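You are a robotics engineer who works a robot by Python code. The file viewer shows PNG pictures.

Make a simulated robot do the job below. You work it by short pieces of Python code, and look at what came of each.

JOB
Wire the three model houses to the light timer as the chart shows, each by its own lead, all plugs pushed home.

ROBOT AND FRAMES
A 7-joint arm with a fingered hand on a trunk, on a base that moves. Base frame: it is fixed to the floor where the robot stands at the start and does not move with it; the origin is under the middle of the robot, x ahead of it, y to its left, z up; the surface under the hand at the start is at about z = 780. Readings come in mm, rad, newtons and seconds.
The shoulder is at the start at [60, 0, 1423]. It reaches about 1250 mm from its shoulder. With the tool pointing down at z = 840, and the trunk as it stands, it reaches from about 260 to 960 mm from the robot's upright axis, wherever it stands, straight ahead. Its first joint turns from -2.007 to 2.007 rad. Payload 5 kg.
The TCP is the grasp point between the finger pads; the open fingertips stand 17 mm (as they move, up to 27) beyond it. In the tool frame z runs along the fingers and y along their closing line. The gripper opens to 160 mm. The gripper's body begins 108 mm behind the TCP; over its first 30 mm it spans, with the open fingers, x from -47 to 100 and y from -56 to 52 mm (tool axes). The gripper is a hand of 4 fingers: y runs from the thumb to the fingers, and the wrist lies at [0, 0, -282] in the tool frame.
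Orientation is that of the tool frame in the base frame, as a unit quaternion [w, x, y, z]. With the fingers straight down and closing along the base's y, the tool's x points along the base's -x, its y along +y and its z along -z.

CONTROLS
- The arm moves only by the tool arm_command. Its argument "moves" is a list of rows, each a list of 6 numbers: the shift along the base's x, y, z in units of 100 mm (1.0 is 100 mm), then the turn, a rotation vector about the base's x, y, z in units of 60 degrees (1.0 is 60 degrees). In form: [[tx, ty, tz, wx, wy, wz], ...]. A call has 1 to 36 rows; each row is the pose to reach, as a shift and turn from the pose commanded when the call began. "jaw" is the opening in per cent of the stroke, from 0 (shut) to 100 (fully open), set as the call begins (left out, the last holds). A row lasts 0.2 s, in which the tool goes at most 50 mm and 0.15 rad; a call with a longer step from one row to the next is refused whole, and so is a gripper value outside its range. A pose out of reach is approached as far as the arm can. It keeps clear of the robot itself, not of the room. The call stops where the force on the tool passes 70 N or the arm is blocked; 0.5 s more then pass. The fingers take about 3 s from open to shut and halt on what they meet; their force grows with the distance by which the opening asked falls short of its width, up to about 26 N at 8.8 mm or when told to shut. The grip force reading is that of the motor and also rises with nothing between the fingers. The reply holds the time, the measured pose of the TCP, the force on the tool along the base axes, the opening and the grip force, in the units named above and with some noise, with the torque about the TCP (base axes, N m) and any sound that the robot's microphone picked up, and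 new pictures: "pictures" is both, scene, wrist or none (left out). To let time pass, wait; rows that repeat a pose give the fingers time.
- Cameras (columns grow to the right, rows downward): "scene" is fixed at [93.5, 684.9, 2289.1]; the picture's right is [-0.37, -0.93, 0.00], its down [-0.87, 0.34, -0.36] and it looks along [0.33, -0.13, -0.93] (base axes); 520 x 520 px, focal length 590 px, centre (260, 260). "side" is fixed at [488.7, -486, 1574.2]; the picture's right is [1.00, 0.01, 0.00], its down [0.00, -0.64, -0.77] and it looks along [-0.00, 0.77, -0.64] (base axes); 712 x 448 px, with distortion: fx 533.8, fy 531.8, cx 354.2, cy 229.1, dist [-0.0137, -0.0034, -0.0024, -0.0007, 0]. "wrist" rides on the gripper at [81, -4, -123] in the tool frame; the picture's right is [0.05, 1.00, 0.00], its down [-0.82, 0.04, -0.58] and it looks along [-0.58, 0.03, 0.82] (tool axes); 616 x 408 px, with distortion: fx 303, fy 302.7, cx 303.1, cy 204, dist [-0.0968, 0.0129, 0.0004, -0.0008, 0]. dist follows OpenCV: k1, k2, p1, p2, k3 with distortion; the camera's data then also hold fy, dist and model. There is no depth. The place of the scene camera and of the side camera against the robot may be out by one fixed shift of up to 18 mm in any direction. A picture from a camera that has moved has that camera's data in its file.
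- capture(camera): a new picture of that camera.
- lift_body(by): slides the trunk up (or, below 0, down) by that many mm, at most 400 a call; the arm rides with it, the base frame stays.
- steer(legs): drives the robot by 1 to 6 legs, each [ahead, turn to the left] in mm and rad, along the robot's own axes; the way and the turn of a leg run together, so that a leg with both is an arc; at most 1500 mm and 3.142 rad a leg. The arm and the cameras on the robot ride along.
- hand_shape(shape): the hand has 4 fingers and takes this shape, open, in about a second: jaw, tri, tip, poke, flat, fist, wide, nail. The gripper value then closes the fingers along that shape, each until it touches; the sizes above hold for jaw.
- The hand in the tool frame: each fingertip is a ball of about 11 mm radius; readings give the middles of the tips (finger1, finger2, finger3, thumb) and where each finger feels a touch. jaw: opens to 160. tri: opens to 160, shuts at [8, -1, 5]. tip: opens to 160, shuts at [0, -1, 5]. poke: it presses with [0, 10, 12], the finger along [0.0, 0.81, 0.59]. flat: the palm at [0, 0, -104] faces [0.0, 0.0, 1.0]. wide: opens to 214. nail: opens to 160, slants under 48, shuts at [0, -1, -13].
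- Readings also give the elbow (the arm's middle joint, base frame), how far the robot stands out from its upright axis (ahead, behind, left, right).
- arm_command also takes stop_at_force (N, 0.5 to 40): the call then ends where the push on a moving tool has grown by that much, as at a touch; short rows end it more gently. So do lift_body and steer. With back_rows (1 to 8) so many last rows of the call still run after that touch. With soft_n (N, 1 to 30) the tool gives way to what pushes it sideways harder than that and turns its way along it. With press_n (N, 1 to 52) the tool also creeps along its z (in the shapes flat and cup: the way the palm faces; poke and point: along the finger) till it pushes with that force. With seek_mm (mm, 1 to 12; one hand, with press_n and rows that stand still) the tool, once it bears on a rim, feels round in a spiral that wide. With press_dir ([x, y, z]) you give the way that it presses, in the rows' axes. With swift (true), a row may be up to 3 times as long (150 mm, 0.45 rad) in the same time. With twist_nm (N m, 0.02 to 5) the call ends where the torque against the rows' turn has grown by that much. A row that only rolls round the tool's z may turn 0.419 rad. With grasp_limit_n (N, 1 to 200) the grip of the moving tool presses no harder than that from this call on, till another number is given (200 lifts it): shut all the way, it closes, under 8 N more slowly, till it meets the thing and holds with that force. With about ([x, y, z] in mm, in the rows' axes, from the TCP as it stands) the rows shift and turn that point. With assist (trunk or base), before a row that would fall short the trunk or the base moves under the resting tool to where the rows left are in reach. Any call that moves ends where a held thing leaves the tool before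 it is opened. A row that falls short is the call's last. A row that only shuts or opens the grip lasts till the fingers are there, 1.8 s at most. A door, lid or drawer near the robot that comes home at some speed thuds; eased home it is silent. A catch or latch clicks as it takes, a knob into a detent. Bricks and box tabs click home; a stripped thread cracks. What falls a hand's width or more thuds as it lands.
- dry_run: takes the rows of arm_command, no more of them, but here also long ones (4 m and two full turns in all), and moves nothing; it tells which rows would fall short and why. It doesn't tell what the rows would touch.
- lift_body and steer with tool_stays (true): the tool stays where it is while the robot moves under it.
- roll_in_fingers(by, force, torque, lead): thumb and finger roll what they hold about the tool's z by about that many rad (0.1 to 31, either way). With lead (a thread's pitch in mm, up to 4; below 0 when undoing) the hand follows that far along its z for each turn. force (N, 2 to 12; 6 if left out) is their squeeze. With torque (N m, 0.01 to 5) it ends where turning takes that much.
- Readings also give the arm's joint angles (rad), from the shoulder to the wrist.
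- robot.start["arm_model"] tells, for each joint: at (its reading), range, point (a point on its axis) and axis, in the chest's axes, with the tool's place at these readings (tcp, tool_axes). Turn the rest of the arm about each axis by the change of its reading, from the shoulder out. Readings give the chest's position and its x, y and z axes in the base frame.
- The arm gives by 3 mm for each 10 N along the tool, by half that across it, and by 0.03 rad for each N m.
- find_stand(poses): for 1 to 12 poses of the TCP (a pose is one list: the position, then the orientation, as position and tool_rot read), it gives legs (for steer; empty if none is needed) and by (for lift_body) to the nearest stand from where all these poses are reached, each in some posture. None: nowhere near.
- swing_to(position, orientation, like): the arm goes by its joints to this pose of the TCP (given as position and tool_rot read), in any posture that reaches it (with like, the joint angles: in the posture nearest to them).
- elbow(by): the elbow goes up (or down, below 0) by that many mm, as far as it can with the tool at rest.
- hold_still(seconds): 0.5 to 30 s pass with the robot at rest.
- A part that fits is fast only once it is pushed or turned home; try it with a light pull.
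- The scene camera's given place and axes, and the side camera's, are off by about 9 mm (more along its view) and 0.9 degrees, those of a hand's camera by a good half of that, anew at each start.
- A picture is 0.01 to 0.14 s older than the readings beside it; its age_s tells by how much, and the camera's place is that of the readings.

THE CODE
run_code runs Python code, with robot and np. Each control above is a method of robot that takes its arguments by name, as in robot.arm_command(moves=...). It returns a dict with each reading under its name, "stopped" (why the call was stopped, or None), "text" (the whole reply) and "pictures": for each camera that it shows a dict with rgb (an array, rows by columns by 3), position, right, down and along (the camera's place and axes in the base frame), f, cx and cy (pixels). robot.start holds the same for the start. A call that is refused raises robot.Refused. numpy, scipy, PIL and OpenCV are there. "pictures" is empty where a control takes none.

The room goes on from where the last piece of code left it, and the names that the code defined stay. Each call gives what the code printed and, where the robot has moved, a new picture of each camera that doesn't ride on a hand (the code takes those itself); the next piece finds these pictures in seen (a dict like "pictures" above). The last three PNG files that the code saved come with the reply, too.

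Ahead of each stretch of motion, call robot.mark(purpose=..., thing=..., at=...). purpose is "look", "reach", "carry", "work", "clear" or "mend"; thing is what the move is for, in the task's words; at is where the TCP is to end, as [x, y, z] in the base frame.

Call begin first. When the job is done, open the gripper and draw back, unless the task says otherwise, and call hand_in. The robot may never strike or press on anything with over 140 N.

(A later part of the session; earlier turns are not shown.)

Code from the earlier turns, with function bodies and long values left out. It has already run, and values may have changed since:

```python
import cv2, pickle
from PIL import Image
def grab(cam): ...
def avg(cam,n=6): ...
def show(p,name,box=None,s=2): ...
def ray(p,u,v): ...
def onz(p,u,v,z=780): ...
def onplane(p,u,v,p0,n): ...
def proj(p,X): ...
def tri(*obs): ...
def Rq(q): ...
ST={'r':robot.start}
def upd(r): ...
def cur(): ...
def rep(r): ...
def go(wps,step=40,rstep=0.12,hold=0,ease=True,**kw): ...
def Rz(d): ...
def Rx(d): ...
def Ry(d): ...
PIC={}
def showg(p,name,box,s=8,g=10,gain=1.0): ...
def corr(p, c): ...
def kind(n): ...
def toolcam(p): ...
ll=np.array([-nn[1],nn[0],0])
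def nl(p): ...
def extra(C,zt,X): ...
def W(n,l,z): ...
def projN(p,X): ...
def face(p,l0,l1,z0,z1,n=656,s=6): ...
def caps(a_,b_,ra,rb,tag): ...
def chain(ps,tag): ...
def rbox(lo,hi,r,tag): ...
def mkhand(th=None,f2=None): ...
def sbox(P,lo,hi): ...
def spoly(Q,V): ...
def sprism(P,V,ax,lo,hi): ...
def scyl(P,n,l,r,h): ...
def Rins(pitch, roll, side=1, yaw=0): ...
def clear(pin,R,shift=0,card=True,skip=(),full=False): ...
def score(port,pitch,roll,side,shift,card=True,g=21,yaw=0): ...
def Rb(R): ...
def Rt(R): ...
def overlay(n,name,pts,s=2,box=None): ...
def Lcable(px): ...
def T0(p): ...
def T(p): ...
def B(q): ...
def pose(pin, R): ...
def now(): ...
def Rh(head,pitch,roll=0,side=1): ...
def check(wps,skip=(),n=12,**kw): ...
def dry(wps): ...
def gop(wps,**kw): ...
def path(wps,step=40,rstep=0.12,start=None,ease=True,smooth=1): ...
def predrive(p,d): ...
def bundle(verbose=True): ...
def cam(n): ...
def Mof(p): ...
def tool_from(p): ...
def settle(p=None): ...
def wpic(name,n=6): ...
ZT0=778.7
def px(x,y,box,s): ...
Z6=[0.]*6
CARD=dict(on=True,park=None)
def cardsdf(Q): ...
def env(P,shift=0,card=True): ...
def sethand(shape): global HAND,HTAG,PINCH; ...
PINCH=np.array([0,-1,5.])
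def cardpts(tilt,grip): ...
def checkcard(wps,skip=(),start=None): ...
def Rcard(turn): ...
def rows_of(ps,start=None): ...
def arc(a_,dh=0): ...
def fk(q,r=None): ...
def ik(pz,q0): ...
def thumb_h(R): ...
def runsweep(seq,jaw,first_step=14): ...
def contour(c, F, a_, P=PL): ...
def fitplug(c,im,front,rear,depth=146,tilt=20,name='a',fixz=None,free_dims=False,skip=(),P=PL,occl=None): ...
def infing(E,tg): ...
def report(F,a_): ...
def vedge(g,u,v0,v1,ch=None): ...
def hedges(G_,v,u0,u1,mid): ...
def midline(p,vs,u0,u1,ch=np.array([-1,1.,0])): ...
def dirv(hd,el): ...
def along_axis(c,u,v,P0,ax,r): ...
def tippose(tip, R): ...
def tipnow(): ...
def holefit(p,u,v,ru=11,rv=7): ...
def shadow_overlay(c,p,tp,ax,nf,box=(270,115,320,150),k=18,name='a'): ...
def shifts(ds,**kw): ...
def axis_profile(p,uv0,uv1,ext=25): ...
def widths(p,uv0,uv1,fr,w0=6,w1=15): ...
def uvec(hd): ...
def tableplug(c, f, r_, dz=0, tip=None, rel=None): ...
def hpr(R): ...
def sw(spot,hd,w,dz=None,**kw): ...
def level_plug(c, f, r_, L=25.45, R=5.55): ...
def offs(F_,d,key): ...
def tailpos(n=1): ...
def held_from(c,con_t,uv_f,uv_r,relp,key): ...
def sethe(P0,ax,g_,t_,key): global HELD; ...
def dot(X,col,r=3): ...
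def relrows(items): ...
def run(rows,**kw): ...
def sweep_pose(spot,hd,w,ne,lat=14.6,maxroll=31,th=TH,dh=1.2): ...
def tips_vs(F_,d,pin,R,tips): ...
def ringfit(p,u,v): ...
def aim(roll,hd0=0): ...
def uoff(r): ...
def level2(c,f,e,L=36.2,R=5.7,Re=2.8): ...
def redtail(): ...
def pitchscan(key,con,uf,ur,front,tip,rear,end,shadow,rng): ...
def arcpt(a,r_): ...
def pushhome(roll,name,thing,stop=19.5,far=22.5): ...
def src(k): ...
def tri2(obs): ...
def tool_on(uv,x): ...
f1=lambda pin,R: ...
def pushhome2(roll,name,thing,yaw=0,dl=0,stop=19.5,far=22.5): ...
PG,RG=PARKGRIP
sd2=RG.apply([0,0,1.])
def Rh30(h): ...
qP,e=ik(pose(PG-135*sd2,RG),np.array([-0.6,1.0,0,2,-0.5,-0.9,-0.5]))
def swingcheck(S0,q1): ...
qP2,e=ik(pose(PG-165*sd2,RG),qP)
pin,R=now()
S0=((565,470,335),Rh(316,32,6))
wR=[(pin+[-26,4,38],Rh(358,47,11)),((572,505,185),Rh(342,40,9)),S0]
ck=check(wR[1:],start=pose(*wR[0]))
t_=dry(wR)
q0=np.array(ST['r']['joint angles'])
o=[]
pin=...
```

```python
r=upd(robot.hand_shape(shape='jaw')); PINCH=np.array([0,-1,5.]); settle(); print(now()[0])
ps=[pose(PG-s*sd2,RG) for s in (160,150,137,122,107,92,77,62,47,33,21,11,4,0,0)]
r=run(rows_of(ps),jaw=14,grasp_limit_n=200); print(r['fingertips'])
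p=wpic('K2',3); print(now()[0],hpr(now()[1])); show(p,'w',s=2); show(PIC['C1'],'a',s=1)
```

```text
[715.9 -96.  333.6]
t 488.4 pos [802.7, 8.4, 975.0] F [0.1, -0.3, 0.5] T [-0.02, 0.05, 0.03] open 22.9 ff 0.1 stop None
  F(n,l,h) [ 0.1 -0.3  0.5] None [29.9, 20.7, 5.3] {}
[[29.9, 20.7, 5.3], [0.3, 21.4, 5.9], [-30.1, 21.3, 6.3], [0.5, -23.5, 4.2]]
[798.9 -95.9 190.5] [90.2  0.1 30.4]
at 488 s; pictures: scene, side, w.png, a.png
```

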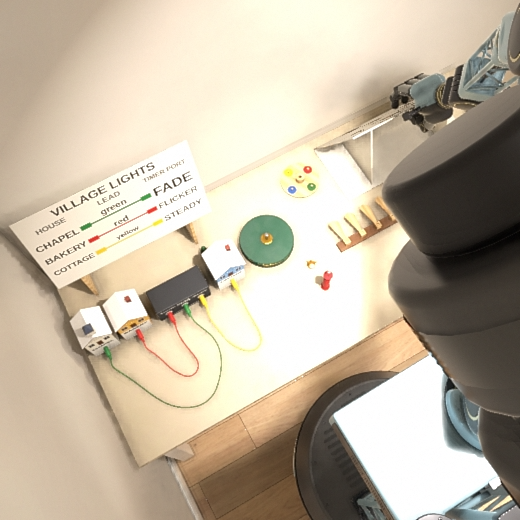

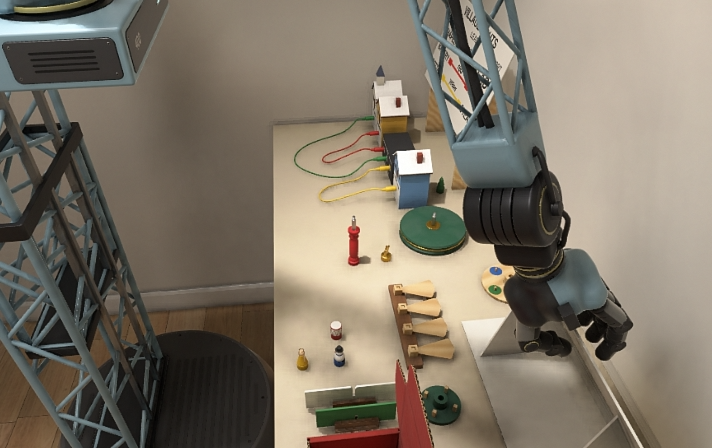

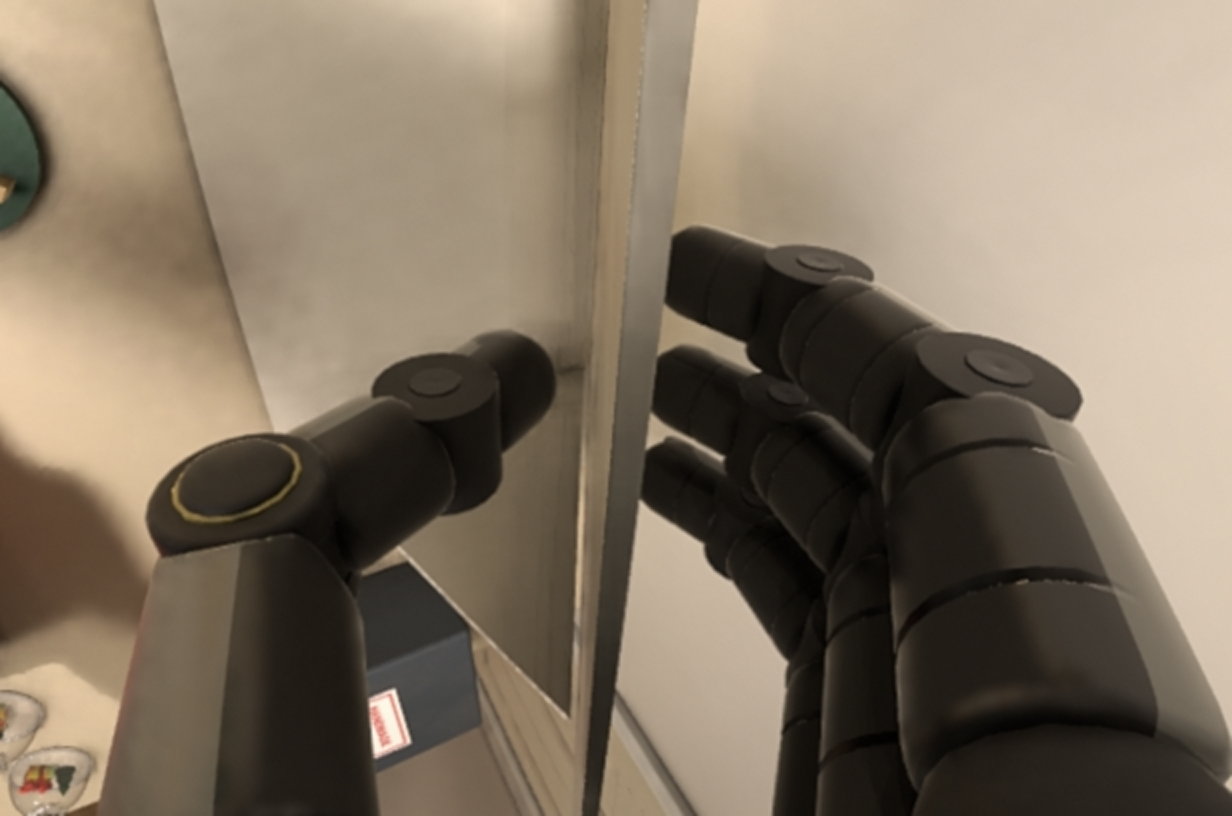

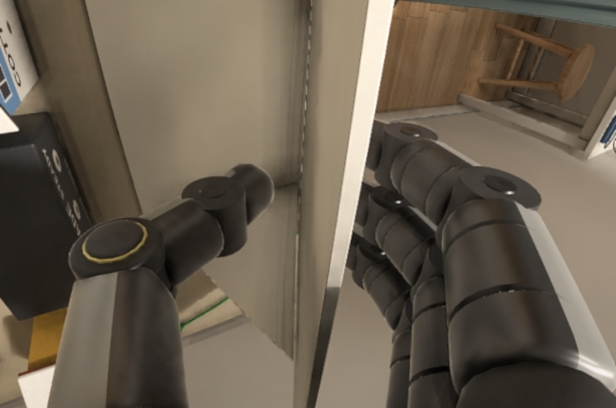

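```python
r=run([Z6]*2,jaw=0,grasp_limit_n=200); print(r['fingertips']); settle()
PARKSDF=CARD['park']; CARD['park']=None
pin,R=now(); foot=np.array([pin[0]+105,pin[1],pin[2]-189.5]); rad=np.hypot(105,189.5); a1=np.degrees(np.arctan2(105,189.5))
def arc(a_,dh=0): return foot+np.array([-rad*np.sin(np.radians(a_)),0,rad*np.cos(np.radians(a_))+dh])
Rp=R
wH=[((833,-95,262),Rp),((792,15,335),Rp),((700,230,385),Rcard(-168)),((585,385,400),Rcard(-108)),((485,550,385),Rcard(-16)),((456,585,285),Rcard(-0.85))]
st=pose(arc(a1-10,8),Rp); o=checkcard(wH,start=st); print(o[0],sorted(set((x[0]//5*5,x[1]) for x in o))[:10]); print(min(o[5:])); print(check(wH,start=st))
print(dry([(arc(a1-10,8),Rp)]+wH+[((453,585,208),Rcard(-0.85)),((491,585,191),Rcard(-0.85))]))
print(len(path([pose(*w) for w in wH],step=36,rstep=0.13,smooth=2,start=st)))
```

```text
t 490.1 pos [802.8, 8.4, 974.6] F [0.3, 0.5, -0.4] T [0.03, -0.05, 0.01] open 0.2 ff 25.6 stop None
  F(n,l,h) [0.7 0.  0.5] [[29.6, 1.5, 5.9], [-0.1, 0.4, 6.5], [-30.3, 0.6, 6.3], [-0.4, -2.3, 2.3]] [30.6, 8.9, 5.8] {}
[[30.6, 8.9, 5.8], [0.4, 9.0, 6.2], [-29.7, 9.1, 5.6], [0.3, -10.8, 2.2]]
(19.5, 'table', [833.0, -96.0, 226.0]) [(15.0, 'table'), (30.0, 'disp'), (30.0, 'table'), (40.0, 'chart'), (40.0, 'column'), (40.0, 'disp'), (45.0, 'chart'), (45.0, 'chim'), (45.0, 'column'), (50.0, 'chart')]
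(40.9, 'chart', [567.0, 415.0, 397.0])
((15.4, 'wall', 'f3'), [833.0, -96.0, 226.0])
every row is in reach
fingertips at the last pose, as now bent (base frame): [[406.0, 614.0, 975.0], [403.0, 643.0, 975.0], [399.0, 673.0, 975.0], [421.0, 646.0, 968.0]]
37
at 490 s; pictures: scene, side
```

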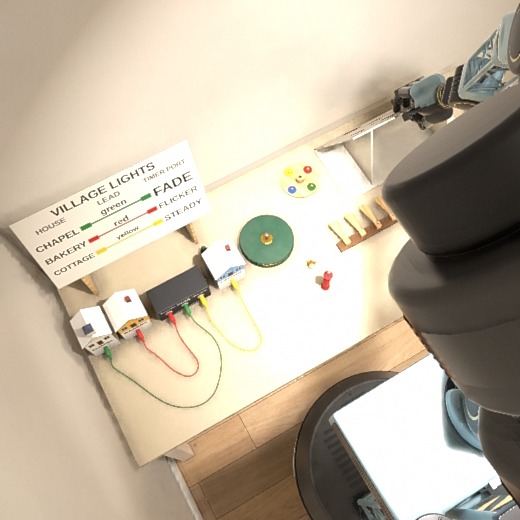

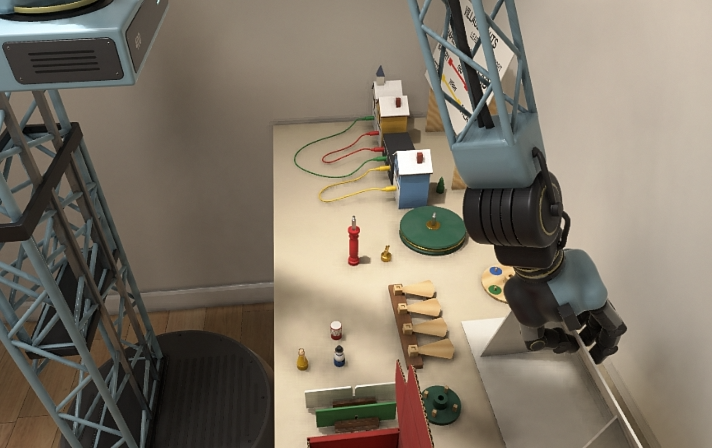

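```python
wH=[((792,15,335),Rp),((697,225,388),Rcard(-168)),((572,378,405),Rcard(-108)),((480,548,385),Rcard(-16)),((456,585,280),Rcard(-0.85))]
w0=((831,-92,268),Rp); o=checkcard(wH,start=pose(*w0)); print(min(o),sorted(set((x[0]//5*5,x[1]) for x in o))[:8])
robot.mark(purpose='carry',thing='pyramid card, back to its place',at=[float(v) for v in pose((491,585,191),Rcard(-0.85))[0]])
ps=[pose(arc(a1-k,dh),Rp) for k,dh in[(1,0),(3,0),(5.5,0.3),(8,1),(9.7,5),(10,16),(9.7,34),(9.2,52)]]+[pose(*w0)]
r=run(rows_of(ps)); print(r['fingertips'])
p=wpic('K3',1); show(p,'a',s=1); show(PIC['C3'],'b',s=1)
if not r['stopped'] and -4.5<r['wrist_force'][2]<-1.8 and min(o)[0]>25:
    ps=path([pose(*w) for w in wH],step=36,rstep=0.13,smooth=2); ps+=[ps[-1]]*min(2,36-len(ps)); print(len(ps))
    if len(ps)<=36:
        r=run(rows_of(ps)); print(r['joint angles'])
        p=wpic('K4',2); print(now()[0],hpr(now()[1])); show(p,'w',s=2)
```

```text
(38.6, 'column', [464.0, 573.0, 313.0]) [(35.0, 'column'), (40.0, 'column'), (45.0, 'chim'), (45.0, 'column'), (45.0, 'disp'), (50.0, 'chart'), (50.0, 'chim'), (50.0, 'column')]
t 492.6 pos [833.1, 15.4, 1051.1] F [-0.4, 0.4, -3.6] T [0.01, 0.04, 0.03] open 0.3 ff 26.4 stop None
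  F(n,l,h) [-0.3  0.4 -3.6] [[29.7, 0.6, 5.2], [0.6, 0.3, 4.6], [-30.2, 1.6, 5.2], [0.1, -1.6, 3.5]] [30.6, 8.9, 5.8] {}
[[30.6, 8.9, 5.8], [0.4, 9.0, 6.2], [-29.7, 9.1, 5.6], [0.3, -10.8, 2.2]]
36
t 500.3 pos [378.8, 642.4, 1063.3] F [0.9, 0.1, -2.6] T [0.03, -0.03, 0.0] open 0.2 ff 25.8 stop None
  F(n,l,h) [ 0.9 -0.  -2.6] [[29.6, 1.1, 5.4], [-0.1, 0.6, 4.8], [-30.2, 0.9, 5.0], [0.0, -2.7, 3.4]] [30.6, 8.9, 5.8] {}
[-0.693, 0.853, -0.241, 2.019, -2.564, -0.857, 0.0]
[453.8 589.2 279.7] [269.7   0.1  30.1]
at 500 s; pictures: scene, side, a.png, b.png, w.png
```

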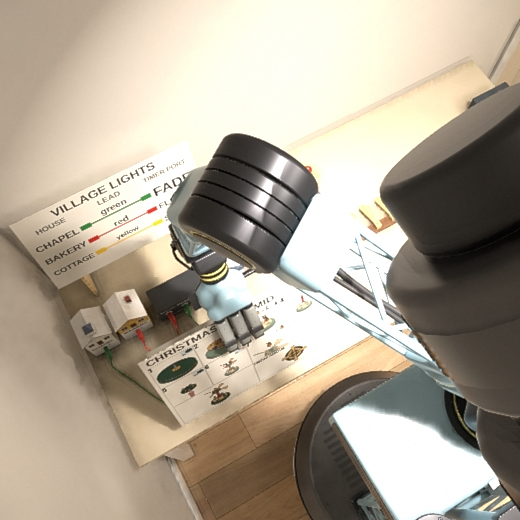

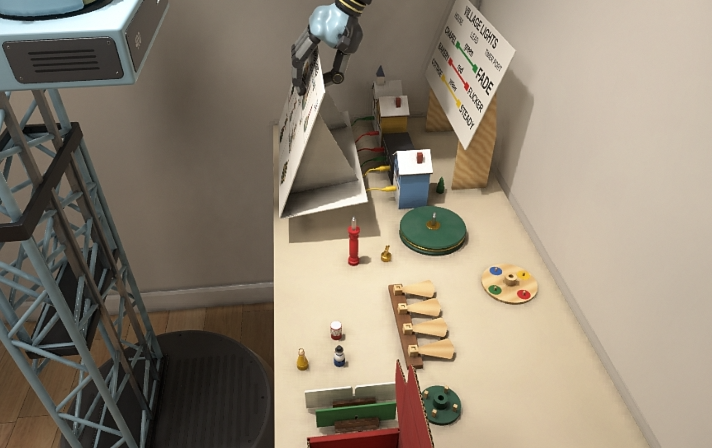

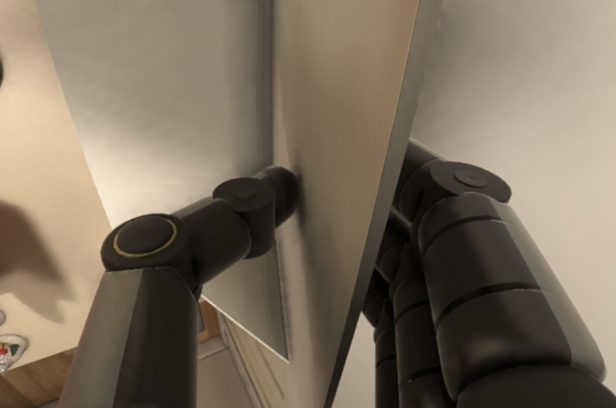

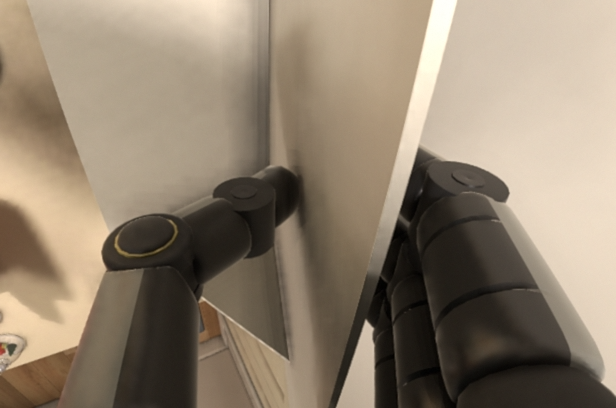

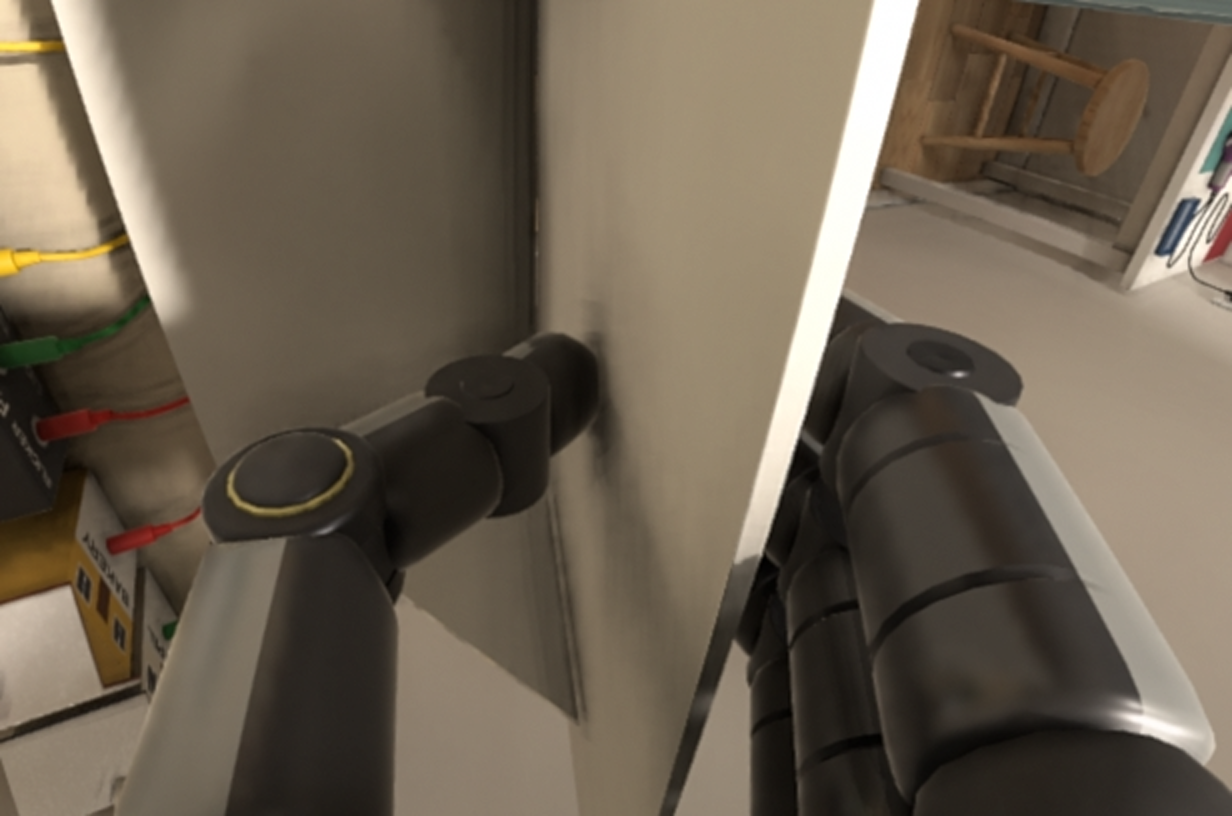

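```python
PIC['D16']=avg('side',6); PIC['S16']=avg('scene',6); showg(PIC['D16'],'a',(265,185,385,250),s=9,g=10); showg(PIC['S16'],'b',(125,330,215,440),s=8,g=10)
showg(robot.start['pictures']['side'],'c',(280,205,400,260),s=9,g=10)
pin,R=now(); lc=pin[1]-211.5
for uv in[(279.7,217.7),(368,202.7)]: print(T(onplane(cam('D16'),*uv,B((0,lc,0)),ll)))
for uv in[(299.5,245.5),(385,239)]: print('start',T(onz(cam('D16'),*uv,ZT0)))
```

```text
[380.7 377.7  78.2]
[569.8 377.7 101.5]
start [417.5 372.8   0. ]
start [609.5 372.4   0. ]
at 500 s; pictures: a.png, b.png, c.png
```

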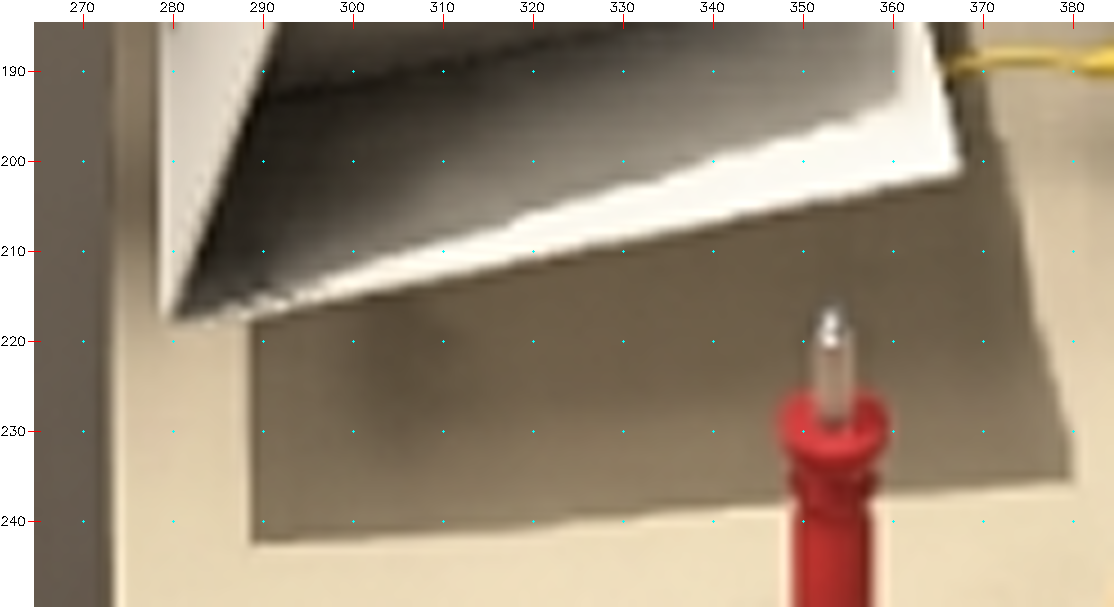

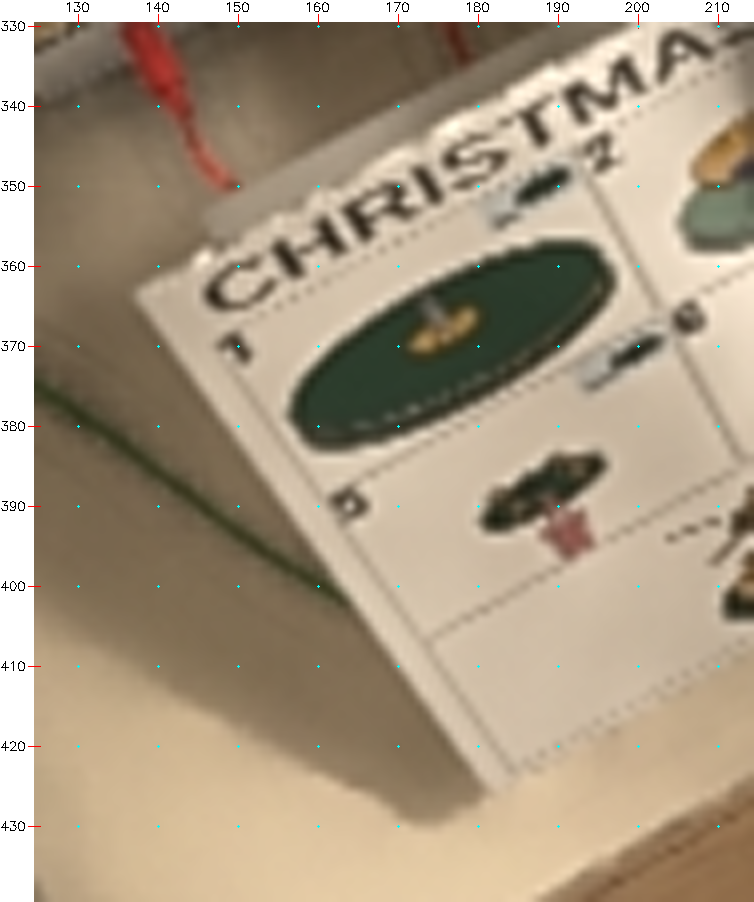

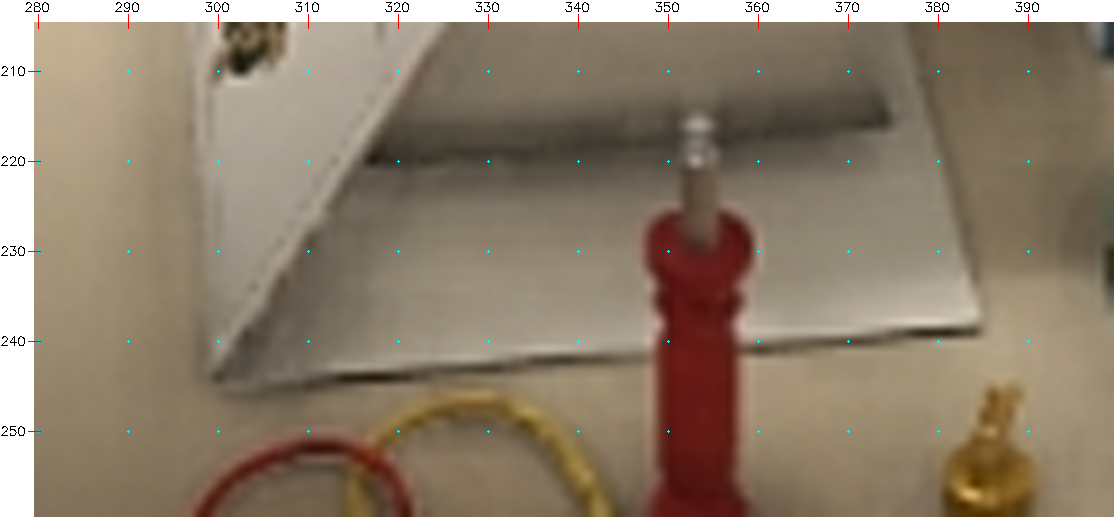

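```python
pin,R=now(); Rp=Rcard(-0.6); foot=np.array([385.5,585.5,0]); rad=215.5
def arc2(a_,dh=0): return foot+np.array([rad*np.sin(np.radians(a_)),0,rad*np.cos(np.radians(a_))+dh])
print([arc2(a_).round(1).tolist() for a_ in(20,29)])
ps=path([pose(arc2(20,10),Rp)],step=14); r=run(rows_of(ps))
ps=[pose(arc2(a_,dh),Rp) for a_,dh in[(20,6),(20,3),(20.5,1),(22,0.5),(23.5,0.5),(25,0.5),(26.3,0.7),(27.4,1.2),(28.2,1.8),(28.6,2.3),(28.6,2.3),(28.6,2.3)]]
r=run(rows_of(ps),stop_at_force=9); print(r['text'])
p=wpic('K5',4); print(now()[0],hpr(now()[1])); show(p,'w',s=2)
PIC['D17']=avg('side',8); showg(PIC['D17'],'a',(265,105,410,255),s=7,g=10,gain=1.2)
```

```text
[[459.2, 585.5, 202.5], [490.0, 585.5, 188.5]]
t 501.9 pos [385.4, 637.5, 996.0] F [0.5, -0.1, -2.9] T [0.01, -0.02, 0.05] open 0.2 ff 26.9 stop None
  F(n,l,h) [ 0.5 -0.2 -2.9] [[30.7, 0.4, 5.1], [0.2, 1.2, 4.5], [-30.0, 0.9, 5.7], [0.3, -2.6, 4.3]] [30.6, 8.9, 5.8] {}
t 504.6 pos [409.8, 642.6, 978.6] F [0.9, -2.4, 2.9] T [0.01, 0.06, 0.02] open 0.2 ff 25.8 stop stopped in row 10: the force on the tool changed by as much as was asked; the commanded pose now lies on the row's line, as far along as the tool got
  F(n,l,h) [ 0.6 -2.5  2.9] [[29.5, 1.0, 5.6], [-0.2, 0.5, 4.5], [-30.0, 0.9, 6.7], [0.2, -1.7, 5.0]] [30.6, 8.9, 5.8] {}
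time: 504.6
position: [409.8, 642.6, 978.6]
tool_rot: [0.196, 0.729, -0.633, -0.173]
wrist_force: [0.9, -2.4, 2.9]
torque: [0.01, 0.06, 0.02]
opening: 0.2
finger_force: 25.8
shape: jaw
fingertips: [[30.6, 8.9, 5.8], [0.4, 9.0, 6.2], [-29.7, 9.1, 5.6], [0.0, -11.4, 4.9]]
touch: [[29.5, 1.0, 5.6], [-0.2, 0.5, 4.5], [-30.0, 0.9, 6.7], [0.2, -1.7, 5.0]]
joint angles: [-0.649, 1.037, -0.223, 1.887, -2.532, -0.824, -0.066]
elbow: [385.2, 633.9, 1653.5]
joints allow a turn about the tool's z of: [3.491, -3.142]
trunk travel left (down, up): [-790.0, 200.0]
robot x, y, heading: [-1.3, 313.1, 0.136]
stands out: [650.0, 310.0, 352.0, 350.0]
chest position: [0.5, 313.0, 1436.3]
chest axes: [[0.9902, 0.1396, -0.0001], [-0.1396, 0.9902, -0.0001], [0.0001, 0.0001, 1.0]]
stopped in row 10: the force on the tool changed by as much as was asked; the commanded pose now lies on the row's line, as far along as the tool got
[484.7 584.6 196.2] [270.8  -0.4  30.3]
at 505 s; pictures: scene, side, w.png, a.png
```

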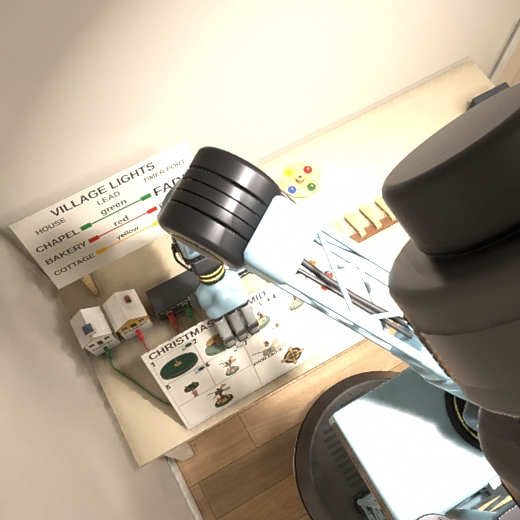

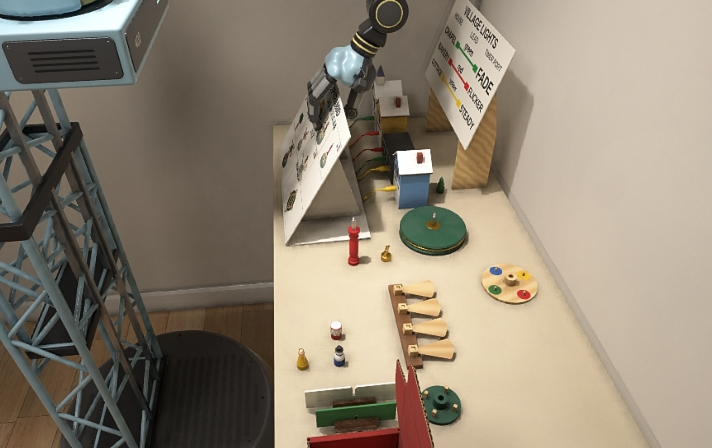

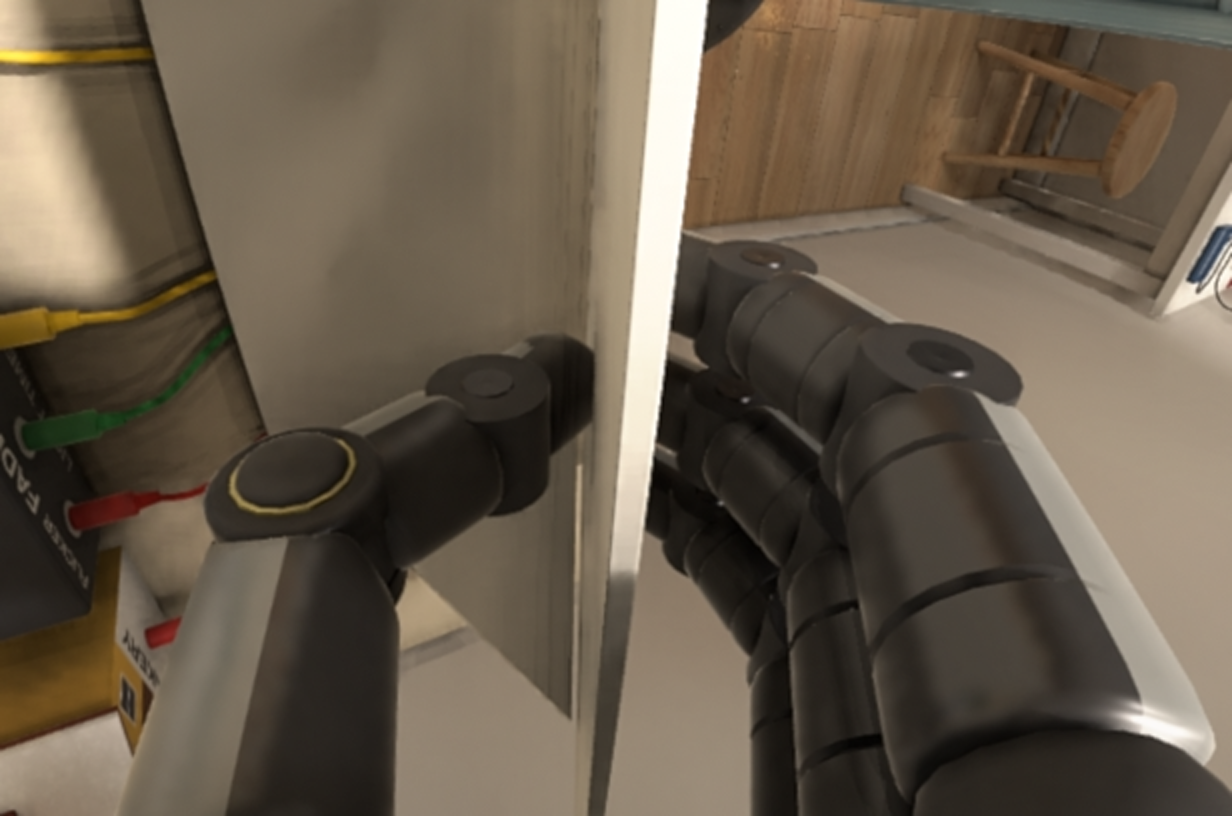

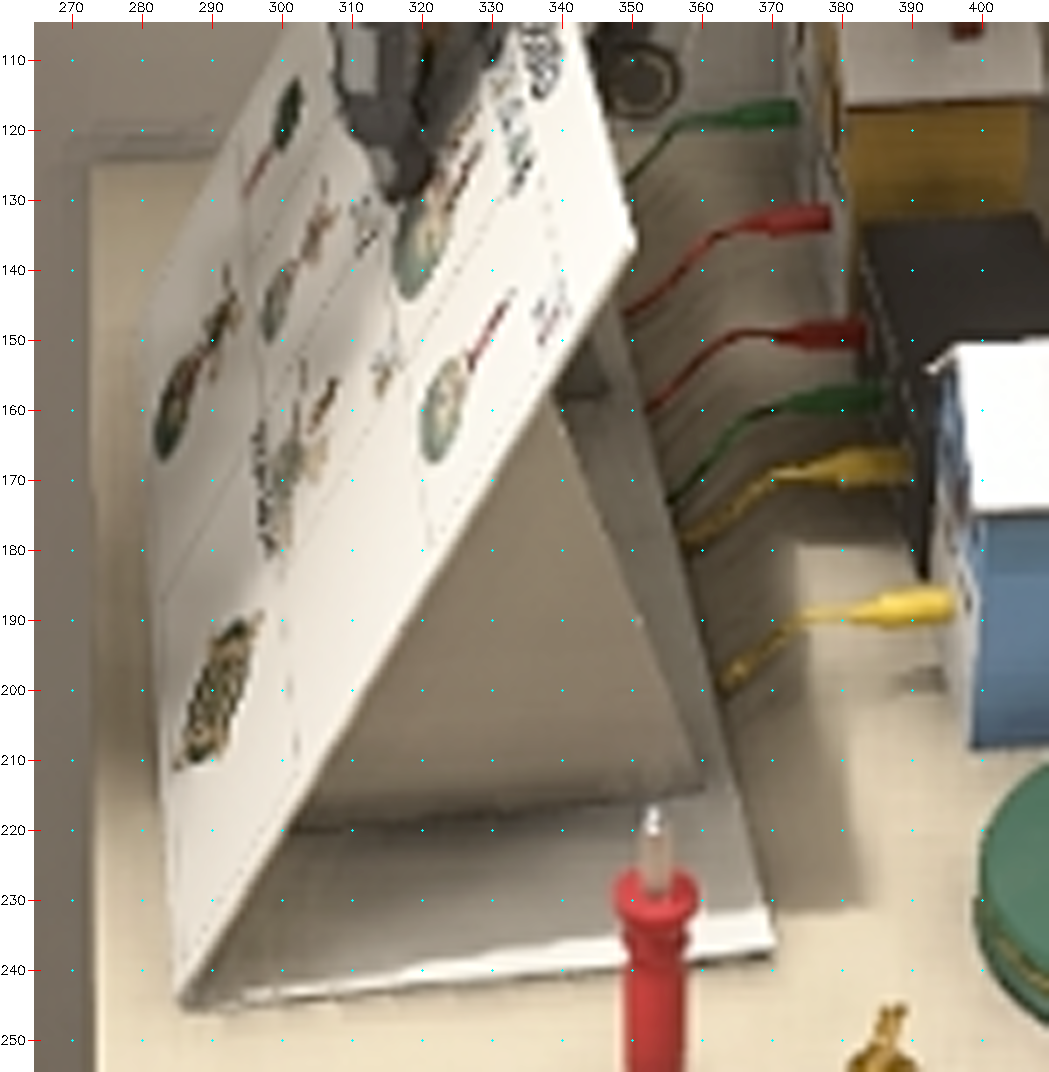

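```python
p_,R_=now(); sd=R_.apply([0,0,1.]); endp=(np.array([505,545,420.]),Rh(272,0,18))
t_=dry([(p_-130*sd,R_),endp]); print(t_)
robot.mark(purpose='clear',thing='pyramid card',at=[float(v) for v in pose(*endp)[0]])
ps=[pose(p_+[0,0,0.4],R_)]*2+path([pose(p_-135*sd,R_),pose(*endp)],step=26)
if 'every row' in t_:
    r=run(rows_of(ps+[ps[-1]]),jaw=100); print(r['text'])
    p=wpic('K6',6); show(p,'w',s=2)
    PIC['D18']=avg('side',12); PIC['S18']=avg('scene',8); showg(PIC['D18'],'a',(340,105,410,210),s=9,g=10,gain=1.3); showg(PIC['Dref'],'b',(340,105,410,210),s=9,g=10,gain=1.3)
```

```text
every row is in reach
fingertips at the last pose, as now bent (base frame): [[428.0, 575.0, 1198.0], [423.0, 604.0, 1197.0], [418.0, 634.0, 1197.0], [442.0, 608.0, 1193.0]]
t 511.3 pos [434.2, 606.8, 1201.5] F [-0.2, -0.2, 0.2] T [0.0, -0.04, 0.0] open 160.0 ff 0.1 stop None
  F(n,l,h) [-0.2 -0.2  0.2] None [30.5, 90.5, 7.0] {}
time: 511.3
position: [434.2, 606.8, 1201.5]
tool_rot: [0.119, 0.754, -0.639, -0.099]
wrist_force: [-0.2, -0.2, 0.2]
torque: [0.0, -0.04, 0.0]
opening: 160.0
finger_force: 0.1
shape: jaw
fingertips: [[30.5, 90.5, 7.0], [0.3, 90.6, 6.5], [-29.4, 90.5, 7.1], [0.0, -92.6, 4.3]]
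joint angles: [-0.887, 0.579, -0.543, 2.11, -2.637, -0.902, -0.04]
elbow: [234.1, 570.8, 1831.0]
joints allow a turn about the tool's z of: [3.665, -3.142]
trunk travel left (down, up): [-790.0, 200.0]
robot x, y, heading: [-1.2, 313.1, 0.136]
stands out: [612.0, 310.0, 350.0, 350.0]
chest position: [-0.4, 312.9, 1433.6]
chest axes: [[0.9902, 0.1396, -0.0001], [-0.1396, 0.9902, -0.0002], [0.0001, 0.0002, 1.0]]
at 511 s; pictures: scene, side, w.png, a.png, b.png
```

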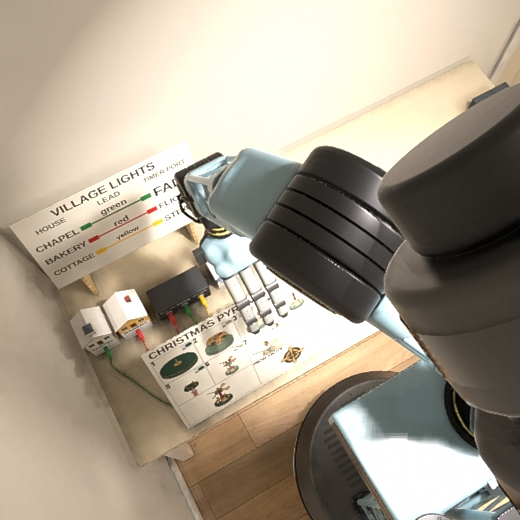

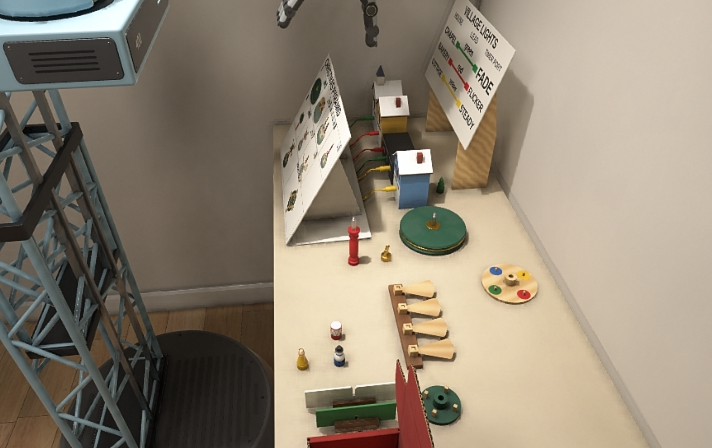

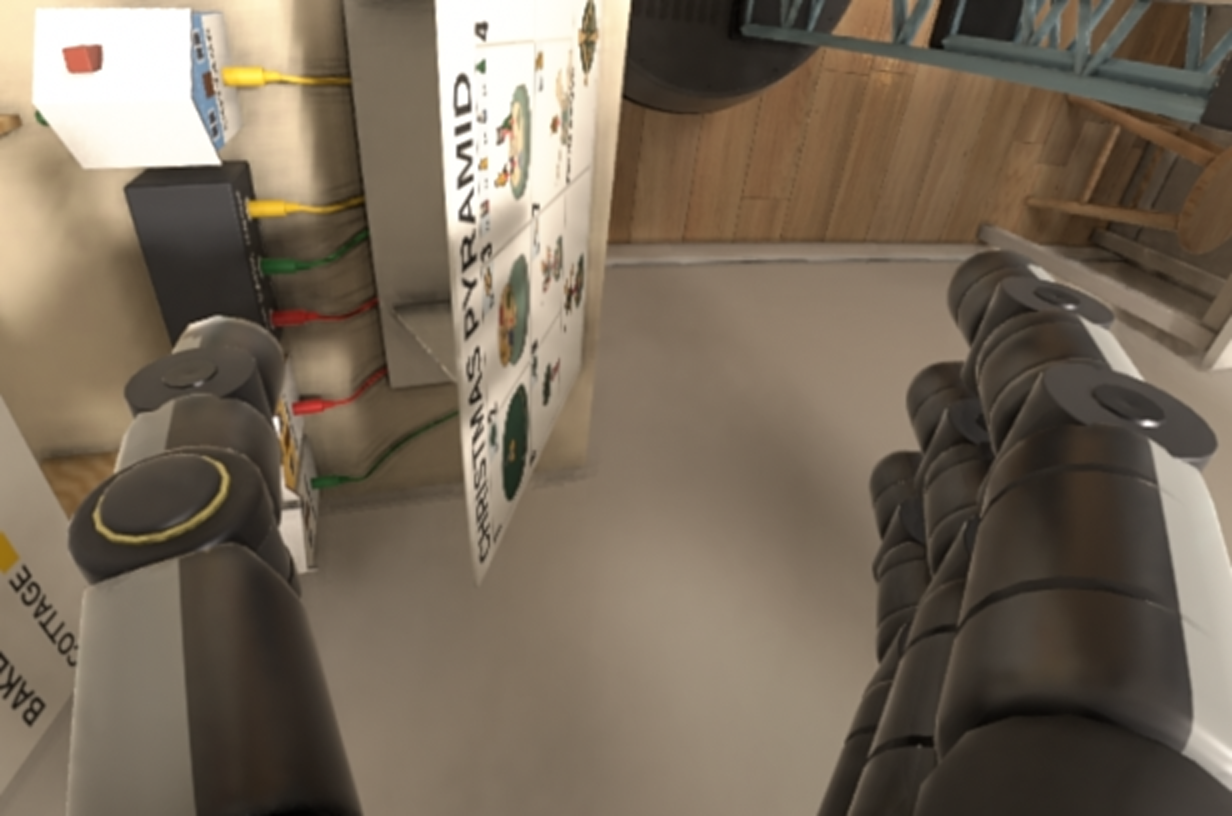

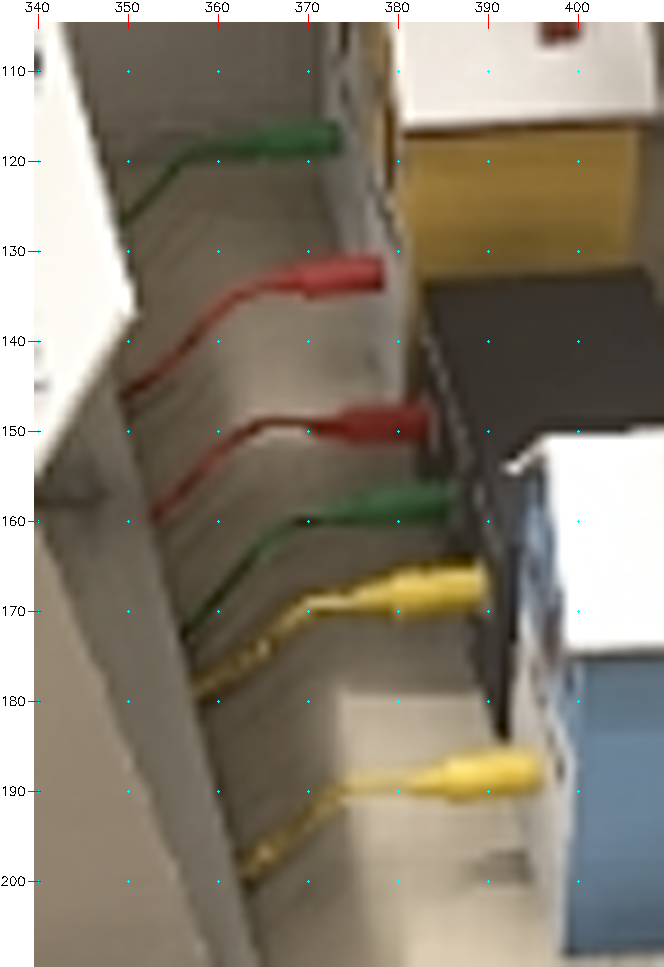

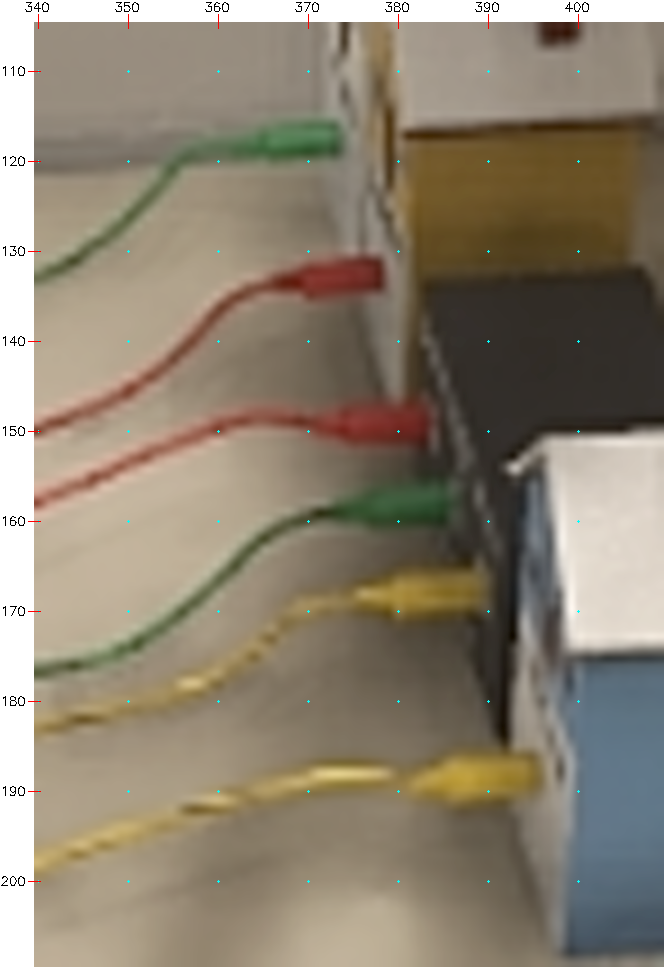

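```python
cD=cam('D18'); s0=robot.start['pictures']['side']['rgb']; s1=PIC['D18']['rgb']
showg(s1,'a',(270,45,400,255),s=5,g=10); showg(s0,'b',(270,45,400,255),s=5,g=10)
for nm,a,b,h_ in[('foot',(299.5,245.5),(285.8,245.3),0),('rear',(385,239),(370.6,238.6),0),('top near',(370,137.5),(351.3,136.8),262),('top far',(345.5,55.5),(329,54.5),262)]:
    P0_,P1_=T(onz(cD,*a,ZT0+h_)),T(onz(cD,*b,ZT0+h_)); print(nm,P0_,P1_,round(float(np.linalg.norm(P1_-P0_)),1))
Image.fromarray(cv2.resize(np.hstack([s0[200:448,280:560],s1[200:448,280:560]]),None,fx=2.5,fy=2.5,interpolation=cv2.INTER_CUBIC)).save('c.png')
```

```text
foot [417.5 372.8   0. ] [387.3 377.    0. ] 30.5
rear [609.5 372.4   0. ] [577.5 377.7   0. ] 32.4
top near [570.2 373.  262. ] [534.6 379.9 262. ] 36.3
top far [568.  793.1 262. ] [526.9 804.7 262. ] 42.6
at 511 s; pictures: a.png, b.png, c.png
```

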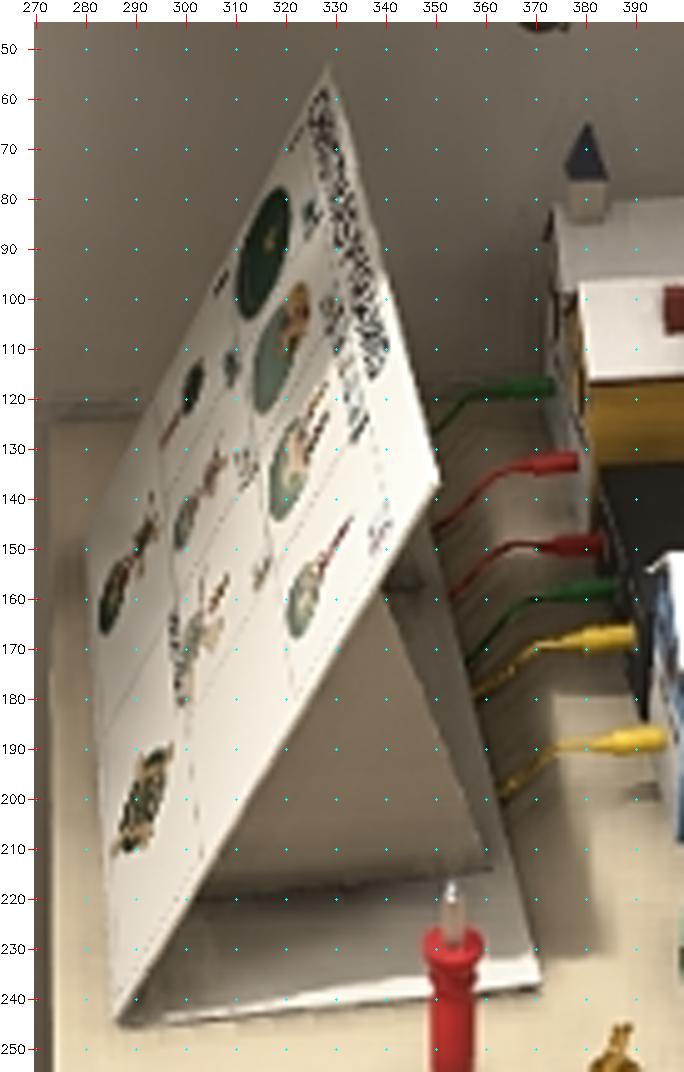

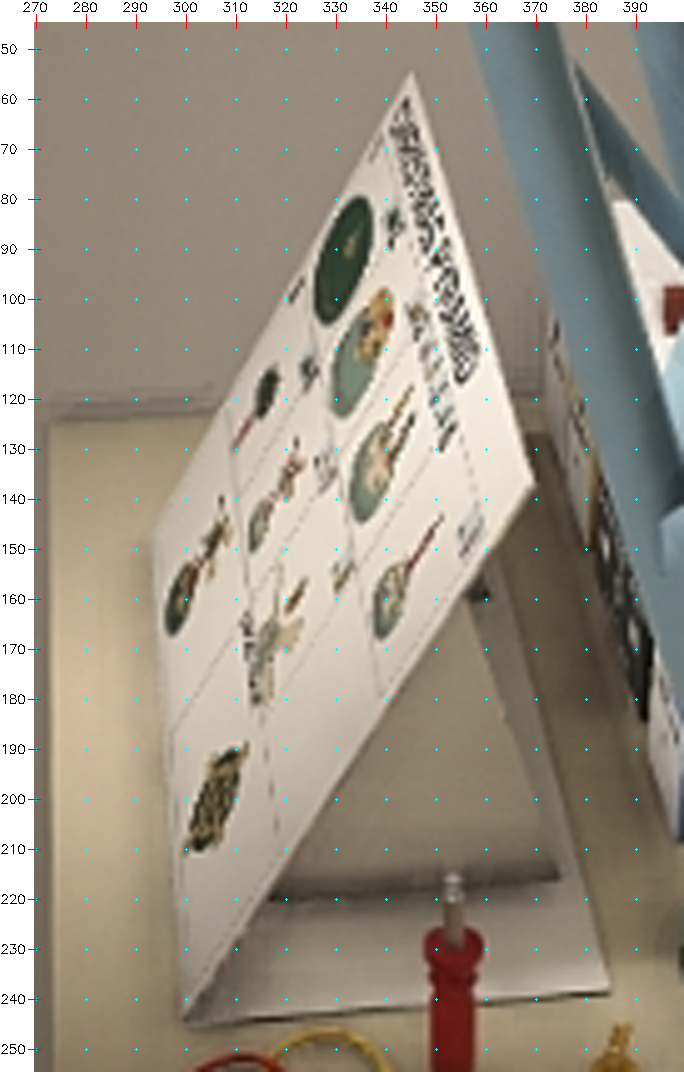

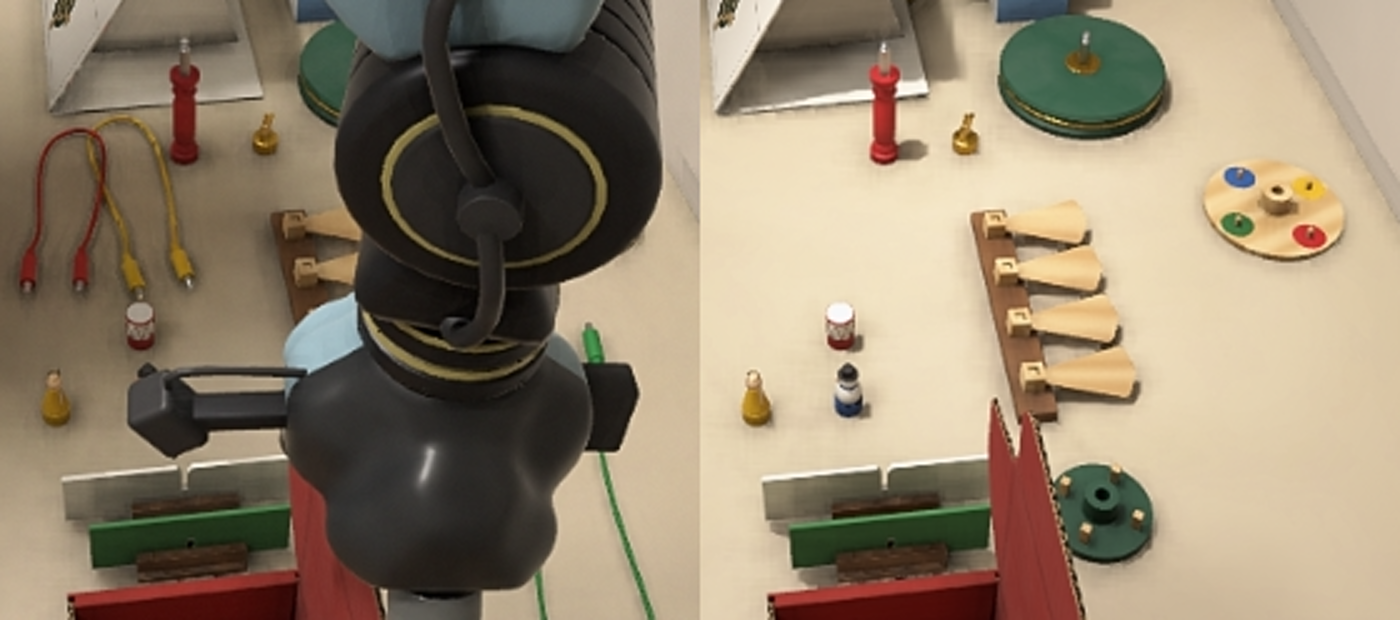

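Request:
hand_in()

```text
Handed in.
```

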